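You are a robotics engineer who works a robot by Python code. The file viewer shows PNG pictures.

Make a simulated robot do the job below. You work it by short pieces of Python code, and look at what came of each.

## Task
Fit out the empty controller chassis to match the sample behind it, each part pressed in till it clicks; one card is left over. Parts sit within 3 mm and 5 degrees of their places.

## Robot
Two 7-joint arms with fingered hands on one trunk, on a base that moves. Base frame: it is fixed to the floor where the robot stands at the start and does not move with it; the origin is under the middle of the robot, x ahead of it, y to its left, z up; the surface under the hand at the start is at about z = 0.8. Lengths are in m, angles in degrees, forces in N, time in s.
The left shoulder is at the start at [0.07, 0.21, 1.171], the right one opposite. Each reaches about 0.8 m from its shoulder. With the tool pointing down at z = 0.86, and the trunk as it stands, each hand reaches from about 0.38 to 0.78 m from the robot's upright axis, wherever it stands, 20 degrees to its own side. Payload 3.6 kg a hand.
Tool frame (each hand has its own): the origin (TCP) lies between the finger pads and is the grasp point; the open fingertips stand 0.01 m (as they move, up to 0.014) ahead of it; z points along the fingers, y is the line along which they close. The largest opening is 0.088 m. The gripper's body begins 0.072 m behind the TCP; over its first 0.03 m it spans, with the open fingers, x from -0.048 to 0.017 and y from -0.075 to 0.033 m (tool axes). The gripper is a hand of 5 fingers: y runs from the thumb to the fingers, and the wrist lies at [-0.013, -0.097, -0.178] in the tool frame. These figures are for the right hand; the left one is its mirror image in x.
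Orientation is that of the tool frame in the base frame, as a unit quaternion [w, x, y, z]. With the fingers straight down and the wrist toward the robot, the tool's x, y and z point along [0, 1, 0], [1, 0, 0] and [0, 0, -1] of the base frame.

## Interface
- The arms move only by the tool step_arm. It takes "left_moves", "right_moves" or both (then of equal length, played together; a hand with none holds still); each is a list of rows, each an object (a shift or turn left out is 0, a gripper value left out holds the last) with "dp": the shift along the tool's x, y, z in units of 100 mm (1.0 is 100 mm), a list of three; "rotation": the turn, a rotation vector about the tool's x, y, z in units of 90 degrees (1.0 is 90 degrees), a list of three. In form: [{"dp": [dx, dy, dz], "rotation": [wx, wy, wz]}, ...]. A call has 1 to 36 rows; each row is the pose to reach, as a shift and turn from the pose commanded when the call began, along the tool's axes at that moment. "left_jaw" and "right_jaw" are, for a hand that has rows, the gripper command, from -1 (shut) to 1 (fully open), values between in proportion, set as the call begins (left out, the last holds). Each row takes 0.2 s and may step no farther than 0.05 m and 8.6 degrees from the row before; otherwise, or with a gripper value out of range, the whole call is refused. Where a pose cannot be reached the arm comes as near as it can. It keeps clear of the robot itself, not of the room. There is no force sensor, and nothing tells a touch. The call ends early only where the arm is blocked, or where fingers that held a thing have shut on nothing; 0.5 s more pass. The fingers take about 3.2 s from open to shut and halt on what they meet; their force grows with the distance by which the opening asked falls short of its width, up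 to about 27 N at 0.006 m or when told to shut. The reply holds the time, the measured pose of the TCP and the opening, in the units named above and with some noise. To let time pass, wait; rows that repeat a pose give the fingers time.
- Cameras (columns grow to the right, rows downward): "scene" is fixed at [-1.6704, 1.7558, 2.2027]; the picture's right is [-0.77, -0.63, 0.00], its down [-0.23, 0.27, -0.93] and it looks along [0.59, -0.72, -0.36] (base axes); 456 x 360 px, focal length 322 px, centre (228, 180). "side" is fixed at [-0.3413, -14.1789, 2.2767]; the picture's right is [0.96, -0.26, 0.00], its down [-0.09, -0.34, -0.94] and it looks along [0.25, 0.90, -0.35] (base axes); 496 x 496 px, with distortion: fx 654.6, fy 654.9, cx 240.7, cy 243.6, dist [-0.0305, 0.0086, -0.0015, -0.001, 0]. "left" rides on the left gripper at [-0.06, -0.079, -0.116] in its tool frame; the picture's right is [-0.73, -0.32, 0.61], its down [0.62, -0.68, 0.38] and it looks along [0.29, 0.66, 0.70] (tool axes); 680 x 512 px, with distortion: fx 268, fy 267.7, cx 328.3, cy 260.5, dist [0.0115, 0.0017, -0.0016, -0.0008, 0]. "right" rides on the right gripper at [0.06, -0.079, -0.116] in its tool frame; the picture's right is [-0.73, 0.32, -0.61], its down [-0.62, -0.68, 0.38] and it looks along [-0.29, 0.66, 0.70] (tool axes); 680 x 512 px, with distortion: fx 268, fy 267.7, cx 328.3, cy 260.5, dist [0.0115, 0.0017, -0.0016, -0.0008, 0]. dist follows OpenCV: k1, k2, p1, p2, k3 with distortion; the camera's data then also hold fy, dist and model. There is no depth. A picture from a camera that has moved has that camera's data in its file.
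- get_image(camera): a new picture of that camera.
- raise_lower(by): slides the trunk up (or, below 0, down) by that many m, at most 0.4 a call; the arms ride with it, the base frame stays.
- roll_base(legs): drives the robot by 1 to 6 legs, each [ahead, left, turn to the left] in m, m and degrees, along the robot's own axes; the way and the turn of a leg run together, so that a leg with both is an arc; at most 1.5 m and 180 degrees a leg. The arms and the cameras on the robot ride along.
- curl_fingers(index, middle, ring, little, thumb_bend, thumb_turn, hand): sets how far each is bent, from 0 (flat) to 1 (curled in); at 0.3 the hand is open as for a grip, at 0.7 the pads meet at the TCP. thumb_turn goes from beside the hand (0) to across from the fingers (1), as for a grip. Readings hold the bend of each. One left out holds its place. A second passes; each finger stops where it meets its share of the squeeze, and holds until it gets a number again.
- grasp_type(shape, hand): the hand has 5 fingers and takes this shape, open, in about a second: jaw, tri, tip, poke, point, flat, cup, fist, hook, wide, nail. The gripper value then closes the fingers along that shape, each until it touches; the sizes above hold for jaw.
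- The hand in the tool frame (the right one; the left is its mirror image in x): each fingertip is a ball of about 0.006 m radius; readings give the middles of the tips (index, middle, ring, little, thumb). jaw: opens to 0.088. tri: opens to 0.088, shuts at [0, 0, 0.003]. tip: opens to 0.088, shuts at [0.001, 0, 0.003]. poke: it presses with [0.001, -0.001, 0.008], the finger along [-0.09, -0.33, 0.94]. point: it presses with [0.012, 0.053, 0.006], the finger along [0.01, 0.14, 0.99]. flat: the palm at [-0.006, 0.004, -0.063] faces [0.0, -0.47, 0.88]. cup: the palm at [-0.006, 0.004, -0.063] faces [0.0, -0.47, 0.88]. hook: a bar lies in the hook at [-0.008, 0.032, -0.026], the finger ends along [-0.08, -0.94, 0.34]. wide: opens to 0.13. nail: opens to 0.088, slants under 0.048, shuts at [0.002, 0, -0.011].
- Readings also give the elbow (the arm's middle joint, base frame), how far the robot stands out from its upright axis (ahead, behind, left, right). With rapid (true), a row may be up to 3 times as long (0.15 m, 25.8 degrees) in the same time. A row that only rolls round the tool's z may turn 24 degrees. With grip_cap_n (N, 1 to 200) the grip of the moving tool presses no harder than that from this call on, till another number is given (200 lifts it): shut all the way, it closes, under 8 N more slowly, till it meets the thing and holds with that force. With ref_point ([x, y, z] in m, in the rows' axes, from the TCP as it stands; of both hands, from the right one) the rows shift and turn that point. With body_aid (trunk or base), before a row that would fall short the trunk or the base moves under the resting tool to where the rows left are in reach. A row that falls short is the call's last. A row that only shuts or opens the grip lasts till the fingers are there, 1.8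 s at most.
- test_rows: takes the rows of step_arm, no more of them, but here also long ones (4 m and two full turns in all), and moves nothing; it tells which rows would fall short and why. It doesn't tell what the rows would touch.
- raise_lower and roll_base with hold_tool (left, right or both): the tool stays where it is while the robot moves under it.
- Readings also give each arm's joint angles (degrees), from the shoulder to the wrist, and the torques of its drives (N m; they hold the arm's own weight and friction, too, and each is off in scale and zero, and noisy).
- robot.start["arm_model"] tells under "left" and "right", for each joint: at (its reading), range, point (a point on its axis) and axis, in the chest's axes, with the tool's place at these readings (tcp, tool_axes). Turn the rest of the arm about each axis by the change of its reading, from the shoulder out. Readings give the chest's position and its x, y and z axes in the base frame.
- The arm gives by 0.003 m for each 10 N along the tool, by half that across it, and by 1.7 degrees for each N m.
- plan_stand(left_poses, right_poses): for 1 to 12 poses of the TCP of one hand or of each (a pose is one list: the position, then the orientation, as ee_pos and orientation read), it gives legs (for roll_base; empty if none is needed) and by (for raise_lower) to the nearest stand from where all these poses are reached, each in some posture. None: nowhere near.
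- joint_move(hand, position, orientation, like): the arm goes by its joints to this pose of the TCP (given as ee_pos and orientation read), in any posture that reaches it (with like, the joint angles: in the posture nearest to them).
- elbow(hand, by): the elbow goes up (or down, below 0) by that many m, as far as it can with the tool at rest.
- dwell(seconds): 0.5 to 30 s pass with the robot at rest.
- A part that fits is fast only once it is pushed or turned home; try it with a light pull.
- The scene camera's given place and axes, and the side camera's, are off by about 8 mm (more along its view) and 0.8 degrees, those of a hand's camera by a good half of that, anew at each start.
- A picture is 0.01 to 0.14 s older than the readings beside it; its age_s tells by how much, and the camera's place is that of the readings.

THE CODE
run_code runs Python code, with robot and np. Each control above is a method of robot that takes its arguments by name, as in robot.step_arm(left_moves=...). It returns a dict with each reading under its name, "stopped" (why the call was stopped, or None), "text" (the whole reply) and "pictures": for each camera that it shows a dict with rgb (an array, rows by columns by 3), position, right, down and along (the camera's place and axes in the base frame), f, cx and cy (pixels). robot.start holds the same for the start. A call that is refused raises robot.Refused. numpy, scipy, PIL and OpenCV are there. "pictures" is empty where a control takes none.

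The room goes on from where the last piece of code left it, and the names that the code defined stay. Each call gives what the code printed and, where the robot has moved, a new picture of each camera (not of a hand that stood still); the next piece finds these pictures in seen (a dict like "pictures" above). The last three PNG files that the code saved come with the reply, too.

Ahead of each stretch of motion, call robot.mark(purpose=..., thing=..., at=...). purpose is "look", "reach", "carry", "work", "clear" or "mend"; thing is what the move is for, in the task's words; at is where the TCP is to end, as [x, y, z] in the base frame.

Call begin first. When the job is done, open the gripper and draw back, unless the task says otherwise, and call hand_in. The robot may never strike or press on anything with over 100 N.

Request:
begin()

```text
The code runs in /workdir/runs/start0.
time_s: 0.0
left_ee_pos: [0.3562, 0.4059, 1.0872]
left_orientation: [0.0, 0.708, 0.707, -0.001]
left_width: 0.0876
left_shape: jaw
left_bend: [0.3, 0.3, 0.3, 0.3, 0.3, 0.97]
left_fingertips: [[-0.0044, 0.0487, 0.0025], [0.0089, 0.0496, 0.0035], [0.0234, 0.0499, 0.0001], [0.036, 0.0488, -0.0165], [-0.0003, -0.0503, 0.0007]]
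left_joint angles: [-62.4, 71.9, 89.4, 132.4, 85.6, -80.9, 24.6]
left_joint torques: [2.2, 5.15, 4.9, -0.79, -0.2, 0.48, 0.0]
left_elbow: [0.0085, 0.5103, 1.1387]
right_ee_pos: [0.5672, 0.0282, 1.2195]
right_orientation: [0.0, 0.707, 0.707, -0.001]
right_width: 0.0873
right_shape: jaw
right_bend: [0.3, 0.3, 0.3, 0.3, 0.3, 0.97]
right_fingertips: [[0.0054, 0.0499, 0.0023], [-0.0086, 0.0498, 0.0033], [-0.0235, 0.0502, -0.0008], [-0.0357, 0.0478, -0.0159], [-0.0002, -0.0504, 0.0006]]
right_joint angles: [125.5, 9.9, -98.8, 74.8, 90.9, -80.8, 64.9]
right_joint torques: [14.58, 0.83, 5.34, -2.62, -0.44, 0.3, -0.12]
right_elbow: [0.3218, -0.2327, 1.3475]
trunk travel left (down, up): [-0.707, 0.233]
robot x, y, heading: [0.0026, 0.0007, 0.1]
stands out: [0.632, 0.267, 0.575, 0.3]
chest position: [0.0015, 0.0021, 1.171]
chest axes: [[1.0, 0.0, -0.002], [0.0, 1.0, -0.0016], [0.002, 0.0016, 1.0]]
at 0 s; pictures: scene, right, left, side
```

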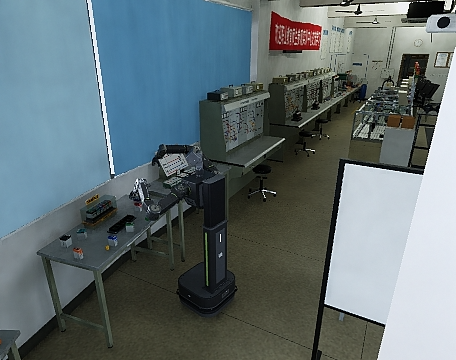

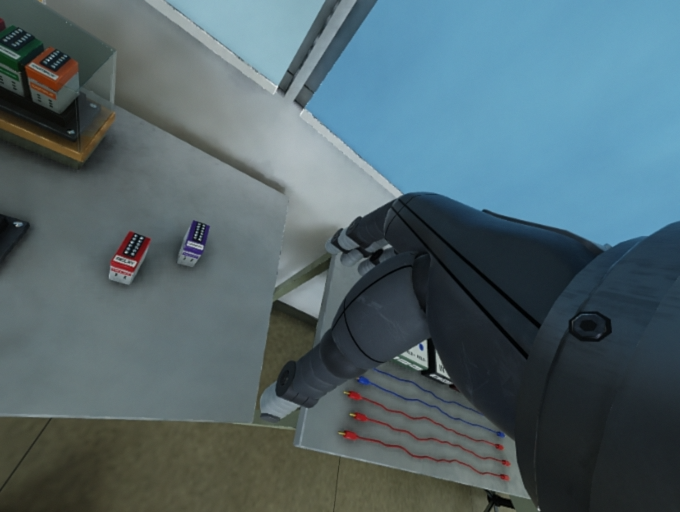

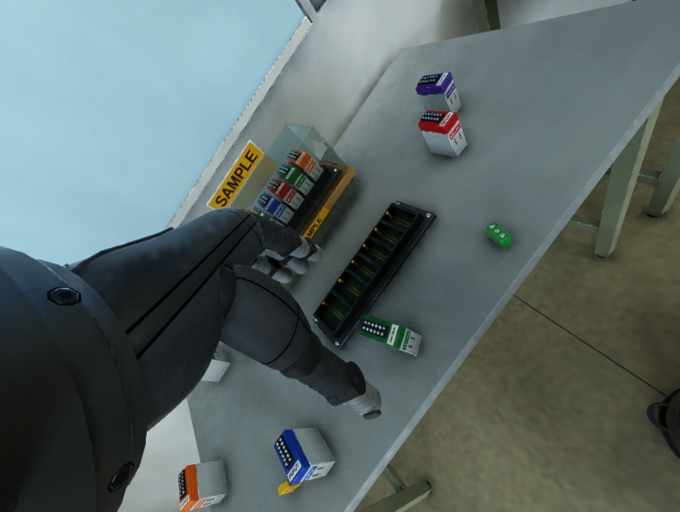

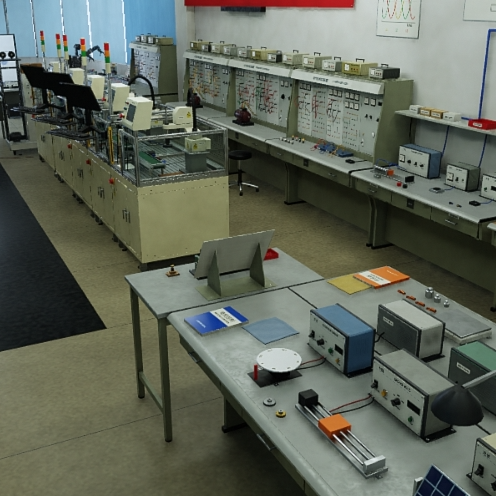

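```python
from PIL import Image
import cv2, json
S=robot.start
print(S.keys())
for k,p in S['pictures'].items():
    print(k,{a:b for a,b in p.items() if a!='rgb'})
print(S['arm_model'])
def crop(p,box,name,s=4):
    im=Image.fromarray(p['rgb']).crop(box)
    im=im.resize((int(im.width*s),int(im.height*s)),Image.LANCZOS); im.save(name)
P0=S['pictures']
crop(P0['left'],(190,50,530,380),'a.png',4)
crop(P0['scene'],(20,130,240,330),'b.png',5)
crop(P0['right'],(0,0,300,320),'c.png',4)
```

```text
dict_keys(['stopped', 'text', 'time_s', 'left_ee_pos', 'left_orientation', 'left_width', 'left_shape', 'left_bend', 'left_fingertips', 'left_joint angles', 'left_joint torques', 'left_elbow', 'right_ee_pos', 'right_orientation', 'right_width', 'right_shape', 'right_bend', 'right_fingertips', 'right_joint angles', 'right_joint torques', 'right_elbow', 'trunk travel left (down, up)', 'robot x, y, heading', 'stands out', 'chest position', 'chest axes', 'pictures', 'arm_model'])
scene {'position': array([-1.6704,  1.7558,  2.2027]), 'right': array([-0.7729, -0.6346,  0.    ]), 'down': array([-0.2255,  0.2747, -0.9347]), 'along': array([ 0.5931, -0.7224, -0.3554]), 'f': 322.3, 'cx': 228.0, 'cy': 180.0, 'age_s': 0.035}
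right {'position': array([0.4882, 0.0882, 1.3369]), 'right': array([ 0.3237, -0.7254,  0.6074]), 'down': array([-0.6814, -0.6242, -0.3822]), 'along': array([ 0.6564, -0.2902, -0.6964]), 'f': 268.0, 'cx': 328.3, 'cy': 260.5, 'fy': 267.7, 'dist': array([ 0.0115,  0.0017, -0.0016, -0.0008,  0.    ]), 'model': 'radial', 'age_s': 0.032}
left {'position': array([0.2781, 0.3479, 1.2016]), 'right': array([-0.3232, -0.7267, -0.6061]), 'down': array([-0.6813,  0.6233, -0.384 ]), 'along': array([ 0.6568,  0.2888, -0.6965]), 'f': 268.0, 'cx': 328.3, 'cy': 260.5, 'fy': 267.7, 'dist': array([ 0.0115,  0.0017, -0.0016, -0.0008,  0.    ]), 'model': 'radial', 'age_s': 0.018}
side {'position': array([ -0.3413, -14.1789,   2.2767]), 'right': array([ 0.9648, -0.2631,  0.    ]), 'down': array([-0.0926, -0.3394, -0.9361]), 'along': array([ 0.2463,  0.9031, -0.3518]), 'f': 654.6, 'cx': 240.7, 'cy': 243.6, 'fy': 654.9, 'dist': array([-0.0305,  0.0086, -0.0015, -0.001 ,  0.    ]), 'model': 'radial', 'age_s': 0.017}
{'left': {'at': [-62.42, 71.86, 89.42, 132.45, 85.65, -80.95, 24.61], 'range': [[-66.0, 170.0], [-23.0, 147.0], [-147.0, 147.0], [2.0, 144.0], [-164.0, 164.0], [-81.0, 81.0], [-172.0, 172.0]], 'point': [[0.0676, 0.1405, 0.0005], [0.0676, 0.2084, 0.0006], [0.0423, 0.2959, -0.0126], [0.0077, 0.509, -0.0307], [0.0939, 0.4971, 0.0135], [0.2544, 0.4155, 0.0959], [0.2876, 0.4156, 0.0521]], 'axis': [[0.0, -1.0, -0.0016], [0.4647, 0.0014, -0.8855], [0.2757, -0.9505, 0.1432], [0.4561, -0.0017, -0.8899], [-0.8105, 0.4123, -0.4162], [-0.3319, -0.9086, -0.2536], [-0.6042, -0.0017, 0.7968]], 'slides': [False, False, False, False, False, False, False], 'tcp': [0.3518, 0.4033, -0.0816], 'tool_axes': [[0.0002, 1.0, 0.0022], [1.0, -0.0002, 0.003], [0.003, 0.0022, -1.0]]}, 'right': {'at': [125.51, 9.88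, -98.81, 74.76, 90.93, -80.82, 64.94], 'range': [[-66.0, 170.0], [-23.0, 147.0], [-147.0, 147.0], [2.0, 144.0], [-164.0, 164.0], [-81.0, 81.0], [-172.0, 172.0]], 'point': [[0.0676, -0.1443, 0.0], [0.0676, -0.2122, -0.0001], [0.1413, -0.2281, 0.0527], [0.3199, -0.2368, 0.1752], [0.3807, -0.1657, 0.2034], [0.4657, 0.0113, 0.2287], [0.4989, 0.0114, 0.1848]], 'axis': [[0.0, -1.0, -0.0016], [0.5826, 0.0013, -0.8128], [0.8007, -0.1725, 0.5736], [-0.5543, 0.1495, 0.8188], [0.4295, 0.894, 0.1275], [0.7219, -0.4247, 0.5464], [0.6042, 0.0018, -0.7968]], 'slides': [False, False, False, False, False, False, False], 'tcp': [0.5631, 0.0243, 0.0511], 'tool_axes': [[0.0, 1.0, 0.0023], [1.0, 0.0, 0.003], [0.003, 0.0023, -1.0]]}}
at 0 s; pictures: a.png, b.png, c.png
```

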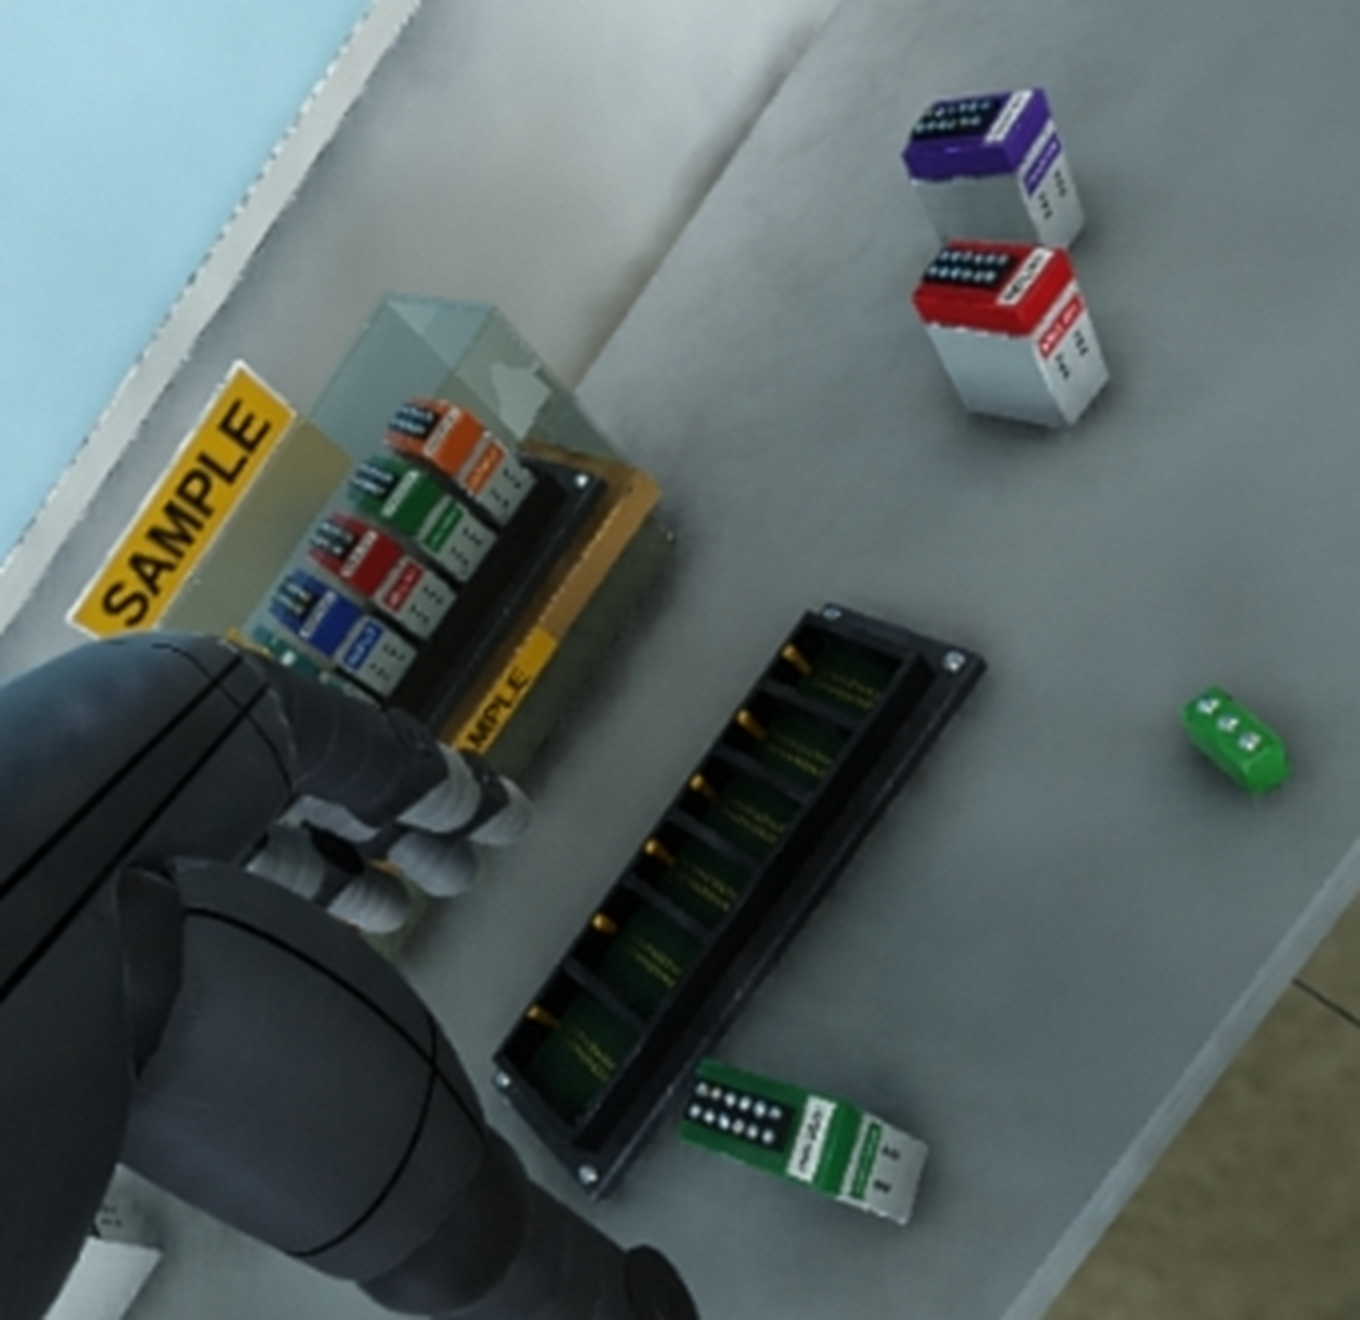

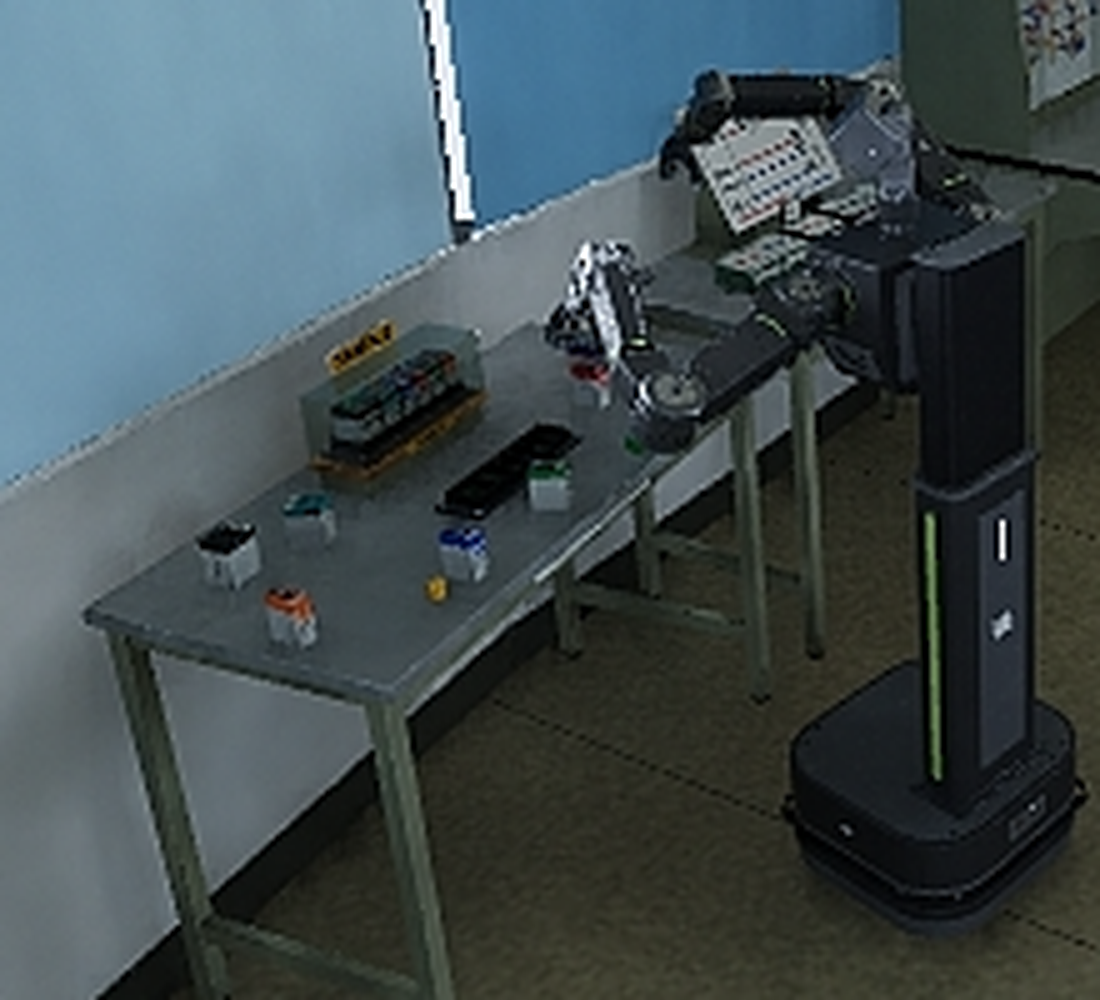

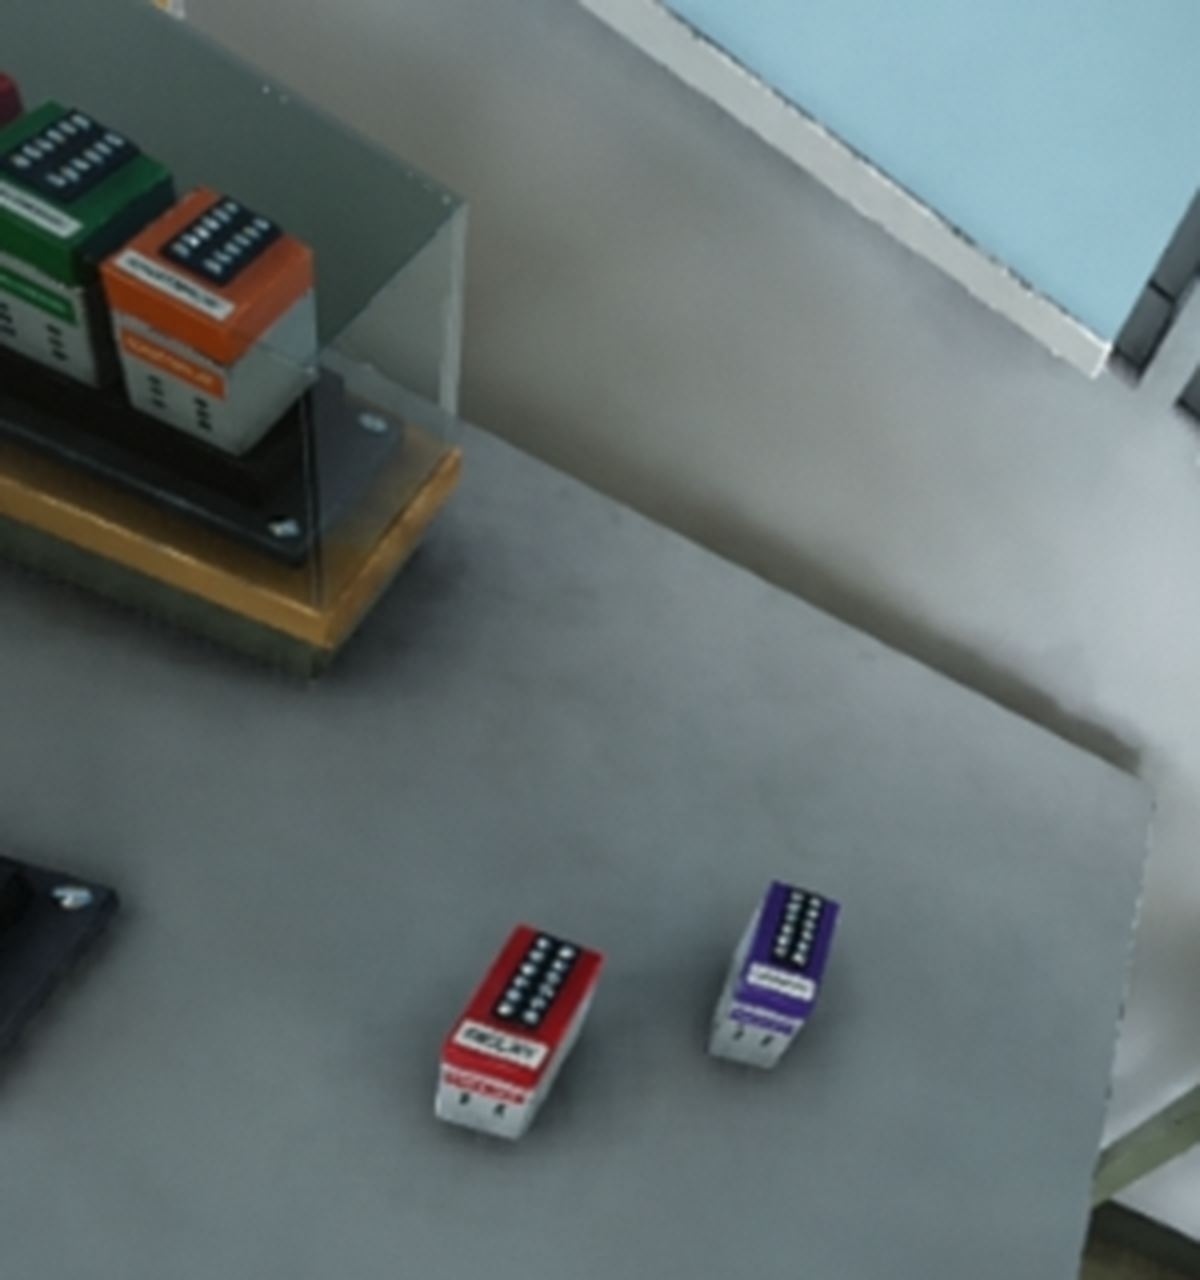

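```python
from scipy.spatial.transform import Rotation as Rot
def Kd(p):
    K=np.array([[p['f'],0,p['cx']],[0,p.get('fy',p['f']),p['cy']],[0,0,1.]])
    return K,np.array(p.get('dist',np.zeros(5)),float)
def Rc(p): return np.array([p['right'],p['down'],p['along']],float)
def proj(p,X):
    X=np.atleast_2d(np.asarray(X,float)); c=(X-p['position'])@Rc(p).T
    K,d=Kd(p); x=c[:,0]/c[:,2]; y=c[:,1]/c[:,2]; r2=x*x+y*y
    rad=1+d[0]*r2+d[1]*r2**2+d[4]*r2**3
    xd=x*rad+2*d[2]*x*y+d[3]*(r2+2*x*x); yd=y*rad+d[2]*(r2+2*y*y)+2*d[3]*x*y
    uv=np.stack([K[0,0]*xd+K[0,2],K[1,1]*yd+K[1,2]],1); uv[c[:,2]<=0]=-1e4
    return uv
def ray(p,uv):
    K,d=Kd(p); n=cv2.undistortPoints(np.array(uv,float).reshape(-1,1,2),K,d).reshape(-1,2)
    v=np.c_[n,np.ones(len(n))]@Rc(p); return v/np.linalg.norm(v,axis=1)[:,None]
def onz(p,uv,z):
    v=ray(p,uv); t=(z-p['position'][2])/v[:,2]; return p['position']+v*t[:,None]
def tri(obs):
    A=np.zeros((3,3));b=np.zeros(3)
    for p,uv in obs:
        v=ray(p,[uv])[0]; M=np.eye(3)-np.outer(v,v); A+=M; b+=M@p['position']
    X=np.linalg.solve(A,b); return X,[np.round(proj(p,X)[0]-uv,1) for p,uv in obs]
def ortho(p,z,xr,yr,res,name=None,grid=0.05):
    xs=np.arange(xr[1],xr[0],-res); ys=np.arange(yr[1],yr[0],-res)
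    XX,YY=np.meshgrid(xs,ys,indexing='ij')
    uv=proj(p,np.c_[XX.ravel(),YY.ravel(),np.full(XX.size,z)]).reshape(*XX.shape,2).astype(np.float32)
    im=cv2.remap(p['rgb'],uv[...,0],uv[...,1],cv2.INTER_CUBIC)
    im=np.ascontiguousarray(im)
    if grid:
        ov=im.copy()
        for x in np.arange(np.ceil(xr[0]/grid)*grid,xr[1],grid):
            r=int(round((xr[1]-x)/res)); cv2.line(ov,(0,r),(im.shape[1],r),(255,255,0),1); cv2.putText(im,'%.3f'%x,(2,r-2),0,0.45,(255,255,0),1);cv2.putText(ov,'%.3f'%x,(2,r-2),0,0.45,(255,255,0),1)
        for y in np.arange(np.ceil(yr[0]/grid)*grid,yr[1],grid):
            c=int(round((yr[1]-y)/res)); cv2.line(ov,(c,0),(c,im.shape[0]),(255,255,0),1); cv2.putText(im,'%.3f'%y,(c+2,12),0,0.45,(255,255,0),1);cv2.putText(ov,'%.3f'%y,(c+2,12),0,0.45,(255,255,0),1)
        im=cv2.addWeighted(im,0.7,ov,0.3,0)
    if name: Image.fromarray(im).save(name)
    return im
ortho(P0['left'],0.8,(0.2,0.95),(-0.1,1.2),0.001,'a.png',0.1)
ortho(P0['scene'],0.8,(0.2,0.95),(-0.1,1.2),0.001,'b.png',0.1)
ortho(P0['right'],0.8,(0.2,0.95),(-0.1,1.2),0.001,'c.png',0.1)
L,R_=P0['left'],P0['right']
print('chassis screw',tri([(L,(190+832/4,50+612/4)),(R_,(70/4,897/4))]))
print('red bottom FL',tri([(L,(190+1068/4,50+428/4)),(R_,(436/4,1118/4))]))
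print('red bottom FR',tri([(L,(190+1110/4,50+378/4)),(R_,(518/4,1139/4))]))
print('table corner',tri([(L,(401,48)),(R_,(288,196))]))
```

```text
chassis screw (array([0.63688165, 0.33003118, 0.81478581]), [array([0.9, 0. ]), array([-0.3, -1.1])])
red bottom FL (array([0.64358374, 0.20261649, 0.79742061]), [array([ 1.8, -0.1]), array([-0.2, -1.7])])
red bottom FR (array([0.65384674, 0.17572289, 0.79424582]), [array([ 1.2, -0.1]), array([-0.1, -1.1])])
table corner (array([1.08424596, 0.06184065, 0.79643052]), [array([-1.2, -0.1]), array([0. , 1.1])])
at 0 s; pictures: a.png, b.png, c.png
```

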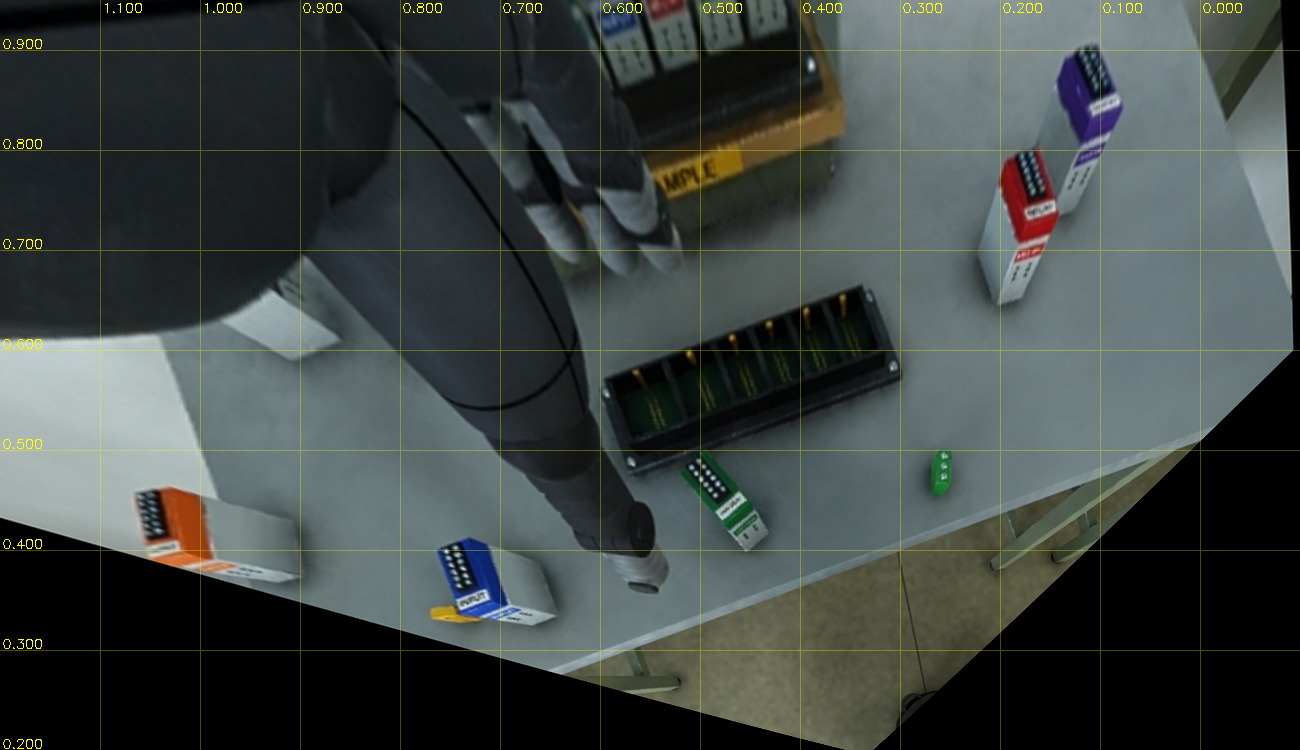

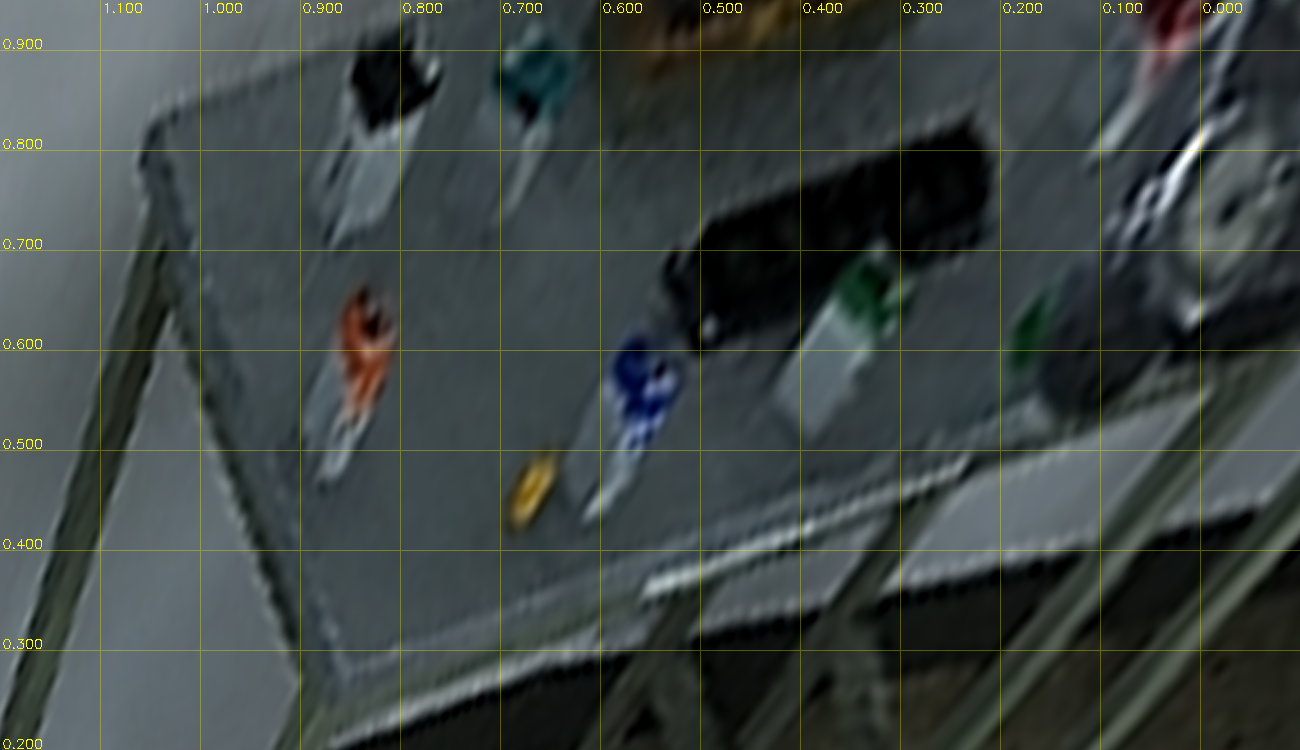

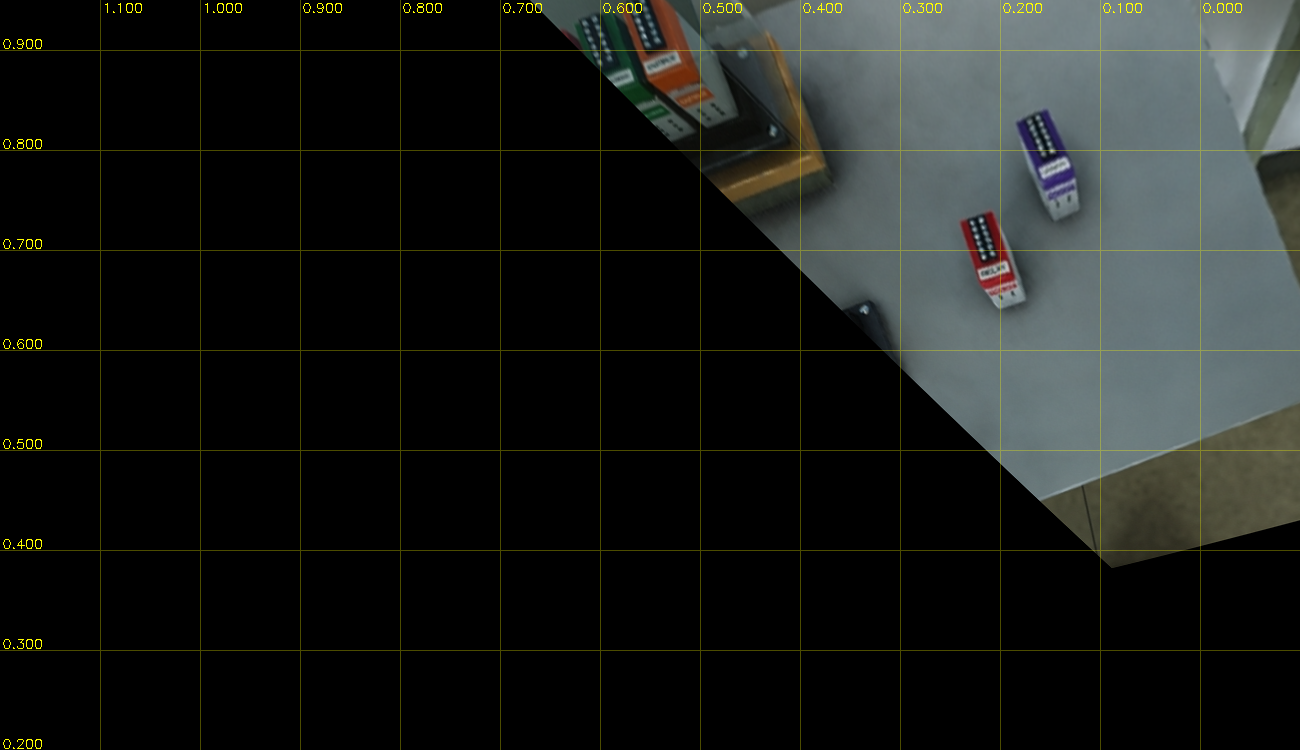

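```python
def snap(cam,n=4):
    rs=[robot.get_image(camera=cam) for i in range(n)]
    ps=[r['pictures'][cam] for r in rs]
    p=dict(ps[-1]); p['rgb']=np.clip(np.mean([q['rgb'].astype(float) for q in ps],0)+.5,0,255).astype(np.uint8)
    for k in ('position','right','down','along'): p[k]=np.mean([q[k] for q in ps],0)
    p['rs']=[{k:v for k,v in r.items() if k!='pictures'} for r in rs]
    p['pos_all']=np.array([q['position'] for q in ps])
    return p
L0=snap('left',6); R0=snap('right',6); S0=snap('scene',8)
print(L0['rs'][0]['text']); print(L0['pos_all'])
crop(S0,(55,185,135,265),'a.png',14)
crop(L0,(160,340,380,512),'b.png',6)
def Rdown(yaw):
    return Rot.from_euler('z',yaw,degrees=True)*Rot.from_matrix(np.array([[0,1,0],[1,0,0],[0,0,-1.]]).T)
def wxyz(R): q=R.as_quat(); return [float(q[3]),float(q[0]),float(q[1]),float(q[2])]
def pose(x,y,z,yaw): return [x,y,z]+wxyz(Rdown(yaw))
allp=[pose(.675,.2,.86,17),pose(.43,.46,.86,35),pose(.355,.67,.86,20),pose(.40,.92,.86,10),pose(.63,.9,.86,25),pose(.63,.75,.86,20),pose(.53,.55,.93,20),pose(.6,.35,.93,20),pose(.475,.26,.81,80),pose(.335,.74,.81,20)]
print(robot.plan_stand(left_poses=allp)['text'])
print(robot.plan_stand(left_poses=allp[1:-2]+allp[-1:],right_poses=[allp[0],allp[7],allp[6],allp[8]])['text'])
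```

```text
taken
[[0.2781 0.3479 1.2016]
 [0.2781 0.3479 1.2016]
 [0.2781 0.3479 1.2016]
 [0.2781 0.3479 1.2016]
 [0.2781 0.3479 1.2016]
 [0.2781 0.3479 1.2016]]
legs: [[0.075, 0.3, 0.0], [0.0, 0.0, -30.0]]
by: 0.1
legs: [[0.225, 0.3, 0.0], [0.0, 0.0, 15.0]]
by: 0.1
at 0 s; pictures: scene, side, a.png, b.png
```

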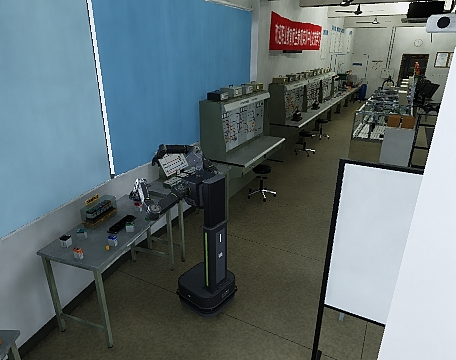

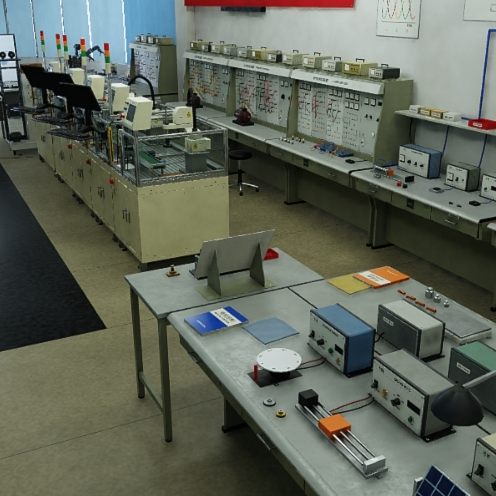

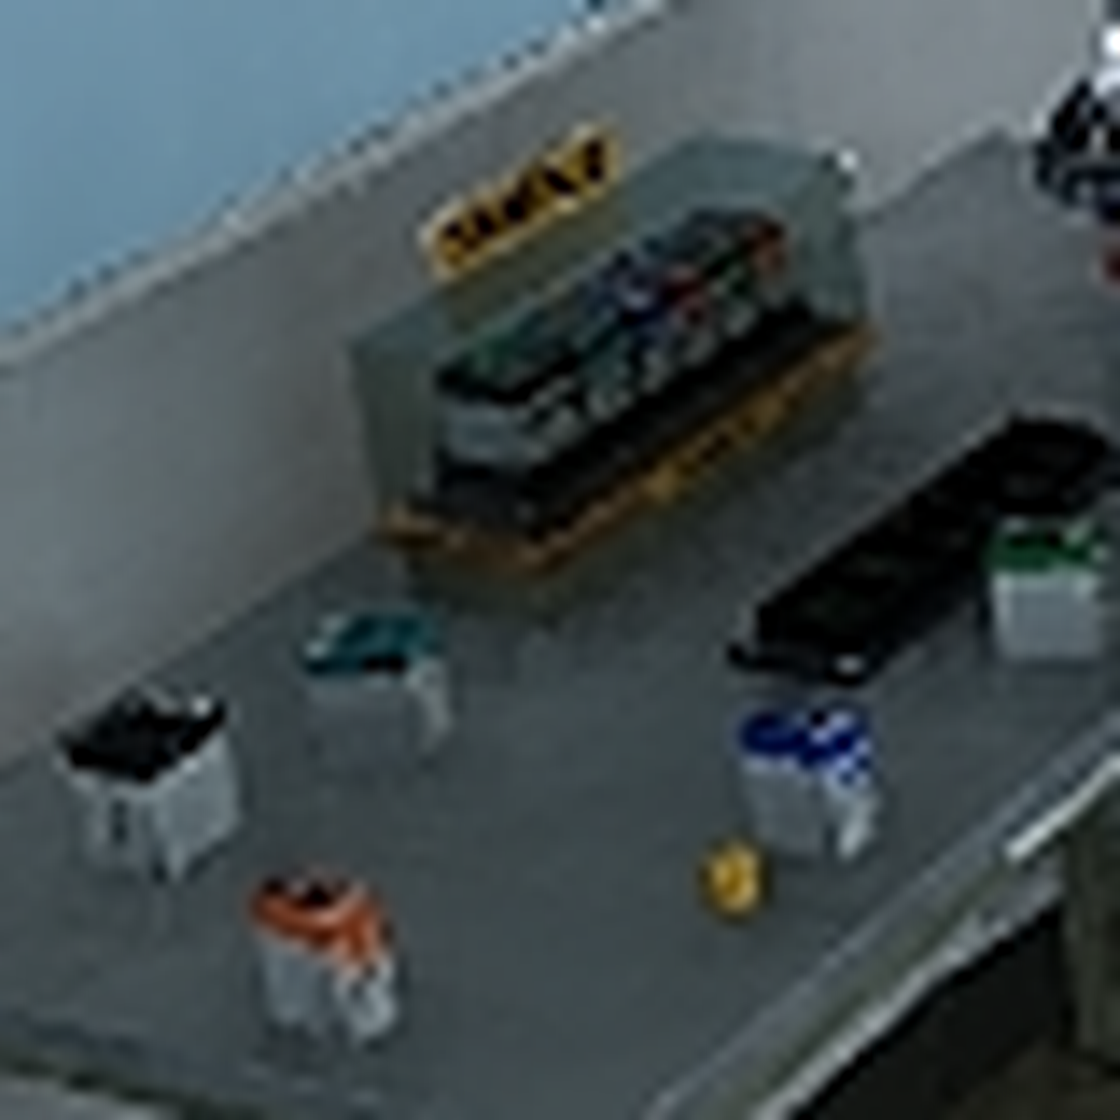

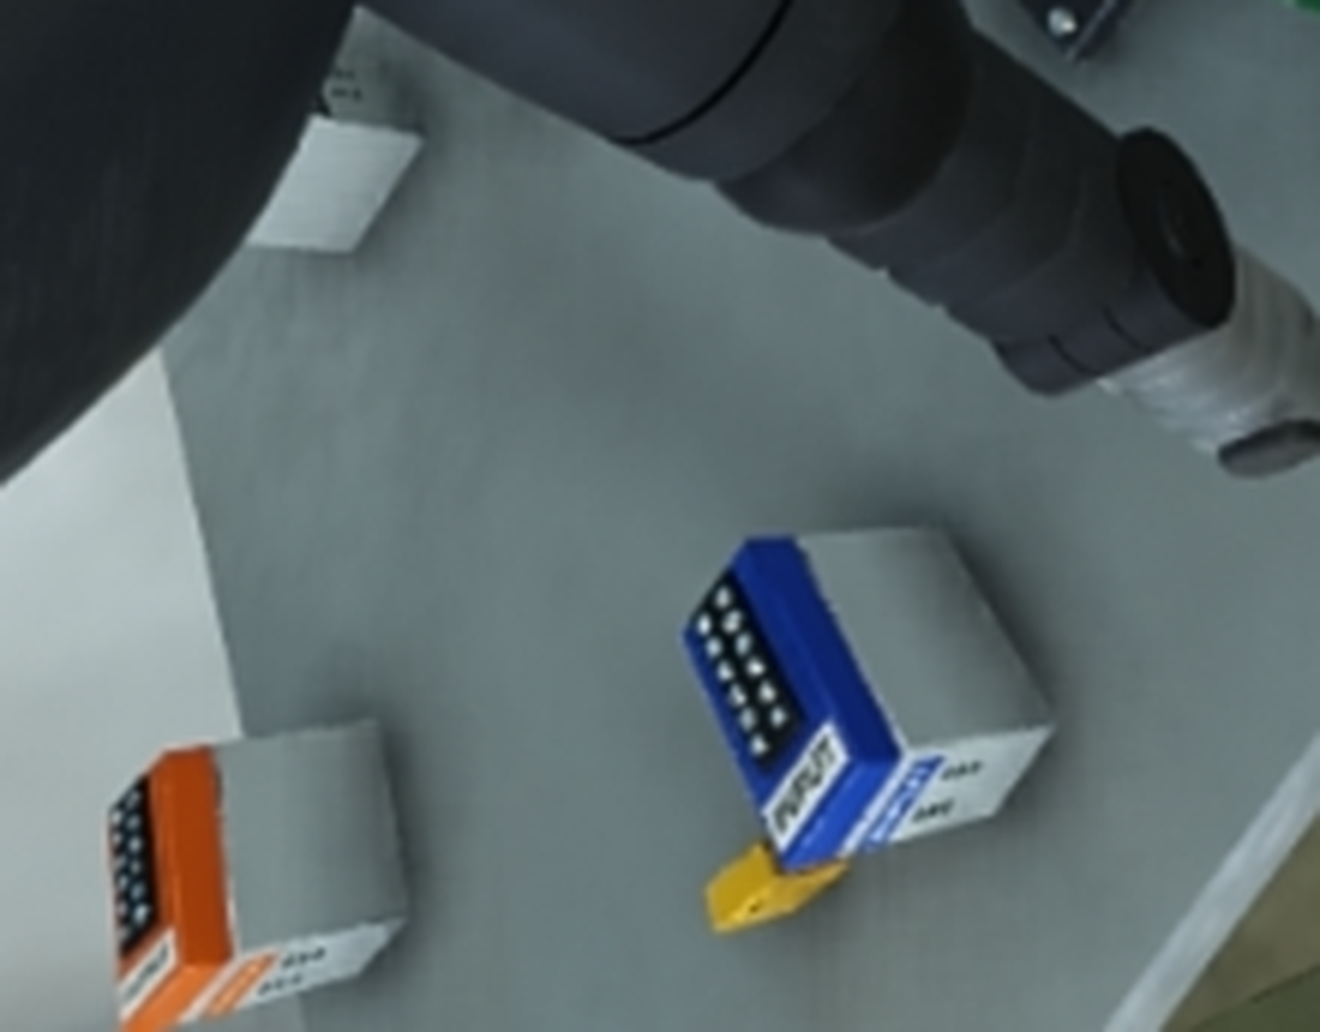

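```python
from scipy.optimize import least_squares
AM=S['arm_model']
def rotm(a,t):
    K=np.array([[0,-a[2],a[1]],[a[2],0,-a[0]],[-a[1],a[0],0]]); return np.eye(3)+np.sin(t)*K+(1-np.cos(t))*K@K
class Arm:
    def __init__(s,h):
        m=AM[h]; s.at=np.radians(m['at']); s.rg=np.radians(m['range']); s.pt=np.array(m['point']); s.ax=np.array(m['axis']); s.ax/=np.linalg.norm(s.ax,axis=1)[:,None]
        s.tcp=np.array(m['tcp']); s.R=Rot.from_matrix(np.array(m['tool_axes']).T).as_matrix()
    def fk(s,q):
        R=np.eye(3);t=np.zeros(3);pts=[];axs=[]
        for i in range(7):
            pts.append(R@s.pt[i]+t); axs.append(R@s.ax[i])
            Ri=rotm(s.ax[i],q[i]-s.at[i]); t=t+R@(s.pt[i]-Ri@s.pt[i]); R=R@Ri
        return R@s.tcp+t,R@s.R,np.array(pts),np.array(axs)
    def ik(s,p,Rm,q0,margin=3,it=80):
        q=np.array(q0,float); lo=s.rg[:,0]+np.radians(margin); hi=s.rg[:,1]-np.radians(margin); lo[3]=max(lo[3],np.radians(20))
        q=np.clip(q,lo,hi)
        for k in range(it):
            x,R,pts,axs=s.fk(q); e=np.r_[p-x,0.3*Rot.from_matrix(Rm@R.T).as_rotvec()]
            if np.linalg.norm(e)<3e-4: return q,0.
            J=np.vstack([np.cross(axs,x-pts).T,0.3*axs.T]); act=np.ones(7)
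            for _ in range(3):
                Ja=J*act; dq=Ja.T@np.linalg.solve(Ja@Ja.T+1e-4*np.eye(6),e)
                bad=((q<=lo)&(dq<0))|((q>=hi)&(dq>0))
                if not bad.any(): break
                act[bad]=0
            dq*=min(1,0.35/(np.abs(dq).max()+1e-9)); q=np.clip(q+dq,lo,hi)
        return q,np.linalg.norm(e)
AL,AR=Arm('left'),Arm('right')
TH=20.
def uv2xy(u,v): c,s=np.cos(np.radians(TH)),np.sin(np.radians(TH)); return np.array([u*c-v*s,u*s+v*c])
def xy2uv(x,y): c,s=np.cos(np.radians(TH)),np.sin(np.radians(TH)); return np.array([x*c+y*s,-x*s+y*c])
def solve(arm,stand,P,margin=6):
    bx,by,hd,dz=stand; Rb=Rot.from_euler('z',hd,degrees=True).as_matrix(); c=np.array([bx,by,1.171+dz])
    p=Rb.T@(np.array(P[:3])-c); Rm=Rb.T@Rdown(P[3]).as_matrix()
    best=None
    sg=1 if arm is AL else -1
    for q0 in ([20,30,30*sg,80,60*sg,-30,0],[60,40,70*sg,70,90*sg,-50,0],np.degrees(arm.at),[0,20,0,90,0,40,0]):
        q,e=arm.ik(p,Rm,np.radians(q0),margin)
        if best is None or e<best[1]: best=(q,e)
        if e==0: break
    el=Rb@arm.fk(best[0])[2][3]+c
    return best[0],best[1],el
tasks=dict(black=(.62,.90,.86,115),teal=(.63,.75,.86,20),blue=(.355,.67,.86,20),blueH=(.355,.67,.97,20),green=(.43,.46,.86,35),greenH=(.43,.46,.97,35),orange=(.40,.92,.86,10),red=(.675,.2,.86,17),redH=(.675,.2,.97,17),s1=(.53,.55,.97,20),s6=(.6,.35,.97,20),plug=(.475,.26,.81,85),plug2=(.475,.26,.81,-5),plug3=(.475,.26,.81,-95),yel=(.335,.74,.82,20),yel2=(.335,.74,.82,110),yel3=(.335,.74,.82,-70),s2a=(.55,.5,.91,110),s2b=(.55,.5,.91,-70))
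import time
for u in (0.1,0.18,0.25):
  for v in (0.2,0.3,0.4):
    for hd in (-10,20):
      for dz in (0.08,):
        st=(*uv2xy(u,v),hd,dz); t0=time.time()
        print(u,v,hd,dz,{k:round(solve(AL,st,P)[1],3) for k,P in tasks.items() if solve(AL,st,P)[1]>0})
```

```text
0.1 0.2 -10 0.08 {'black': np.float64(0.075), 'green': np.float64(0.004), 'greenH': np.float64(0.028), 'redH': np.float64(0.038), 'plug': np.float64(0.129), 's2a': np.float64(0.016)}
0.1 0.2 20 0.08 {'black': np.float64(0.139), 'teal': np.float64(0.027), 'green': np.float64(0.004), 'red': np.float64(0.106), 'redH': np.float64(0.104), 's6': np.float64(0.042), 'plug': np.float64(0.14), 'yel2': np.float64(0.009), 's2a': np.float64(0.122)}
0.1 0.3 -10 0.08 {'black': np.float64(0.057), 'blueH': np.float64(0.027), 'green': np.float64(0.017), 'greenH': np.float64(0.017), 'red': np.float64(0.02), 's6': np.float64(0.056), 'plug': np.float64(0.129), 'yel2': np.float64(0.026), 's2a': np.float64(0.042)}
0.1 0.3 20 0.08 {'black': np.float64(0.129), 'teal': np.float64(0.021), 'green': np.float64(0.02), 'greenH': np.float64(0.082), 'red': np.float64(0.224), 'redH': np.float64(0.173), 's6': np.float64(0.001), 'plug': np.float64(0.128), 'plug3': np.float64(0.018), 'yel2': np.float64(0.059), 's2a': np.float64(0.098)}
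0.1 0.4 -10 0.08 {'black': np.float64(0.051), 'blueH': np.float64(0.037), 'green': np.float64(0.037), 'red': np.float64(0.09), 'redH': np.float64(0.069), 's6': np.float64(0.046), 'plug': np.float64(0.104), 'yel2': np.float64(0.086), 's2a': np.float64(0.063)}
0.1 0.4 20 0.08 {'black': np.float64(0.13), 'teal': np.float64(0.029), 'green': np.float64(0.044), 'greenH': np.float64(0.103), 'red': np.float64(0.282), 'redH': np.float64(0.228), 's1': np.float64(0.042), 's6': np.float64(0.127), 'plug': np.float64(0.204), 'plug2': np.float64(0.133), 'plug3': np.float64(0.127), 'yel2': np.float64(0.098), 's2a': np.float64(0.154), 's2b': np.float64(0.003)}
0.18 0.2 -10 0.08 {'black': np.float64(0.013), 'blueH': np.float64(0.028), 'green': np.float64(0.012), 'greenH': np.float64(0.087), 'red': np.float64(0.008), 'redH': np.float64(0.073), 's1': np.float64(0.001), 'plug': np.float64(0.137), 's2a': np.float64(0.053)}
0.18 0.2 20 0.08 {'black': np.float64(0.074), 'blueH': np.float64(0.002), 'red': np.float64(0.108), 'redH': np.float64(0.03), 's6': np.float64(0.069), 'plug': np.float64(0.138), 'yel2': np.float64(0.026), 's2a': np.float64(0.176)}
0.18 0.3 -10 0.08 {'blue': np.float64(0.011), 'blueH': np.float64(0.084), 'green': np.float64(0.013), 'greenH': np.float64(0.038), 'plug': np.float64(0.17), 'yel2': np.float64(0.046), 's2a': np.float64(0.106)}
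0.18 0.3 20 0.08 {'black': np.float64(0.064), 'blueH': np.float64(0.025), 'green': np.float64(0.016), 'greenH': np.float64(0.074), 'red': np.float64(0.145), 'redH': np.float64(0.148), 'plug': np.float64(0.187), 'yel2': np.float64(0.065), 's2a': np.float64(0.208)}
0.18 0.4 -10 0.08 {'blue': np.float64(0.021), 'blueH': np.float64(0.101), 'green': np.float64(0.041), 'red': np.float64(0.068), 'redH': np.float64(0.048), 's6': np.float64(0.084), 'plug': np.float64(0.08), 'yel2': np.float64(0.089), 's2a': np.float64(0.117)}
0.18 0.4 20 0.08 {'black': np.float64(0.066), 'blueH': np.float64(0.011), 'green': np.float64(0.046), 'greenH': np.float64(0.1), 'red': np.float64(0.347), 'redH': np.float64(0.251), 's1': np.float64(0.068), 's6': np.float64(0.059), 'plug': np.float64(0.203), 'plug2': np.float64(0.155), 'plug3': np.float64(0.117), 'yel2': np.float64(0.098), 's2a': np.float64(0.09)}
0.25 0.2 -10 0.08 {'blueH': np.float64(0.051), 'green': np.float64(0.035), 'greenH': np.float64(0.121), 'red': np.float64(0.029), 'redH': np.float64(0.091), 's1': np.float64(0.06), 'plug': np.float64(0.136), 'yel2': np.float64(0.029), 'yel3': np.float64(0.02), 's2a': np.float64(0.08)}
0.25 0.2 20 0.08 {'black': np.float64(0.019), 'blueH': np.float64(0.05), 'greenH': np.float64(0.038), 'red': np.float64(0.029), 'redH': np.float64(0.029), 's6': np.float64(0.075), 'plug': np.float64(0.127), 'yel2': np.float64(0.03), 's2a': np.float64(0.176)}
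0.25 0.3 -10 0.08 {'blue': np.float64(0.035), 'blueH': np.float64(0.118), 'green': np.float64(0.002), 'greenH': np.float64(0.081), 'red': np.float64(0.033), 'redH': np.float64(0.096), 's1': np.float64(0.038), 's6': np.float64(0.088), 'plug': np.float64(0.177), 'yel2': np.float64(0.06), 's2a': np.float64(0.121)}
0.25 0.3 20 0.08 {'black': np.float64(0.008), 'blue': np.float64(0.009), 'blueH': np.float64(0.082), 'green': np.float64(0.003), 'greenH': np.float64(0.055), 'red': np.float64(0.195), 'redH': np.float64(0.119), 's6': np.float64(0.093), 'plug': np.float64(0.182), 'yel2': np.float64(0.059), 's2a': np.float64(0.215)}
0.25 0.4 -10 0.08 {'blue': np.float64(0.046), 'blueH': np.float64(0.146), 'green': np.float64(0.039), 'greenH': np.float64(0.086), 'red': np.float64(0.072), 'redH': np.float64(0.038), 's1': np.float64(0.002), 's6': np.float64(0.104), 'plug': np.float64(0.104), 'plug2': np.float64(0.009), 'yel': np.float64(0.004), 'yel2': np.float64(0.09), 's2a': np.float64(0.178)}
0.25 0.4 20 0.08 {'black': np.float64(0.011), 'blueH': np.float64(0.063), 'green': np.float64(0.037), 'greenH': np.float64(0.085), 'red': np.float64(0.235), 'redH': np.float64(0.212), 's1': np.float64(0.073), 's6': np.float64(0.061), 'plug': np.float64(0.233), 'plug2': np.float64(0.104), 'plug3': np.float64(0.108), 'yel2': np.float64(0.087), 's2a': np.float64(0.247)}
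at 0 s; pictures: none, as the robot has not moved
```

```python
print(L0['rs'][0])
def isect(pts,axs):
    A=np.zeros((3,3));b=np.zeros(3)
    for p,v in zip(pts,axs): M=np.eye(3)-np.outer(v,v);A+=M;b+=M@p
    return np.linalg.solve(A,b)
def wrap(a): return (a+np.pi)%(2*np.pi)-np.pi
def prep(a):
    x,R,pts,axs=a.fk(np.zeros(7)); a.z_pts,a.z_ax,a.z_R=pts,axs,R
    a.S=isect(pts[:3],axs[:3]); a.W=isect(pts[4:],axs[4:]); a.wt=R.T@(a.W-x)
    q4=np.radians(np.linspace(0,150,301)); d=np.array([np.linalg.norm(rotm(axs[3],t)@(a.W-pts[3])+pts[3]-a.S) for t in q4]); i=np.argmax(d); a.q4t=q4[i:][::-1]; a.dt=d[i:][::-1]
    print(np.round(axs,3),np.round(pts,3),a.S,a.W,a.wt,a.dt[[0,-1]],np.degrees(q4[i]))
prep(AL);prep(AR)
```

```text
{'stopped': None, 'text': 'taken', 'taken': ''}
[[ 0.    -1.    -0.002]
 [ 1.    -0.     0.002]
 [-0.002 -0.002  1.   ]
 [-0.    -1.    -0.002]
 [-0.002 -0.002  1.   ]
 [-0.    -1.    -0.002]
 [-0.002 -0.002  1.   ]] [[ 0.068  0.14   0.   ]
 [ 0.068  0.208  0.001]
 [ 0.068  0.209 -0.091]
 [ 0.097  0.209 -0.306]
 [ 0.068  0.209 -0.399]
 [ 0.069  0.209 -0.597]
 [ 0.069  0.21  -0.652]] [0.06763016 0.20842981 0.00060674] [ 0.06878161  0.20948116 -0.59728723] [ 0.01255846 -0.09686624 -0.17776667] [0.21154127 0.6007278 ] 11.0
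[[ 0.    -1.    -0.002]
 [-1.     0.    -0.002]
 [ 0.002  0.002 -1.   ]
 [-0.    -1.    -0.002]
 [ 0.002  0.002 -1.   ]
 [-0.    -1.    -0.002]
 [ 0.002  0.002 -1.   ]] [[ 0.068 -0.144  0.   ]
 [ 0.068 -0.212 -0.   ]
 [ 0.068 -0.212 -0.092]
 [ 0.097 -0.212 -0.307]
 [ 0.068 -0.212 -0.4  ]
 [ 0.069 -0.211 -0.598]
 [ 0.069 -0.211 -0.653]] [ 6.76048711e-02 -2.12210813e-01 -1.11163730e-04] [ 0.06892089 -0.2112334  -0.59818988] [-0.01261972 -0.09692518 -0.17787678] [0.2115353  0.60090632] 11.0
at 0 s; pictures: none, as the robot has not moved
```

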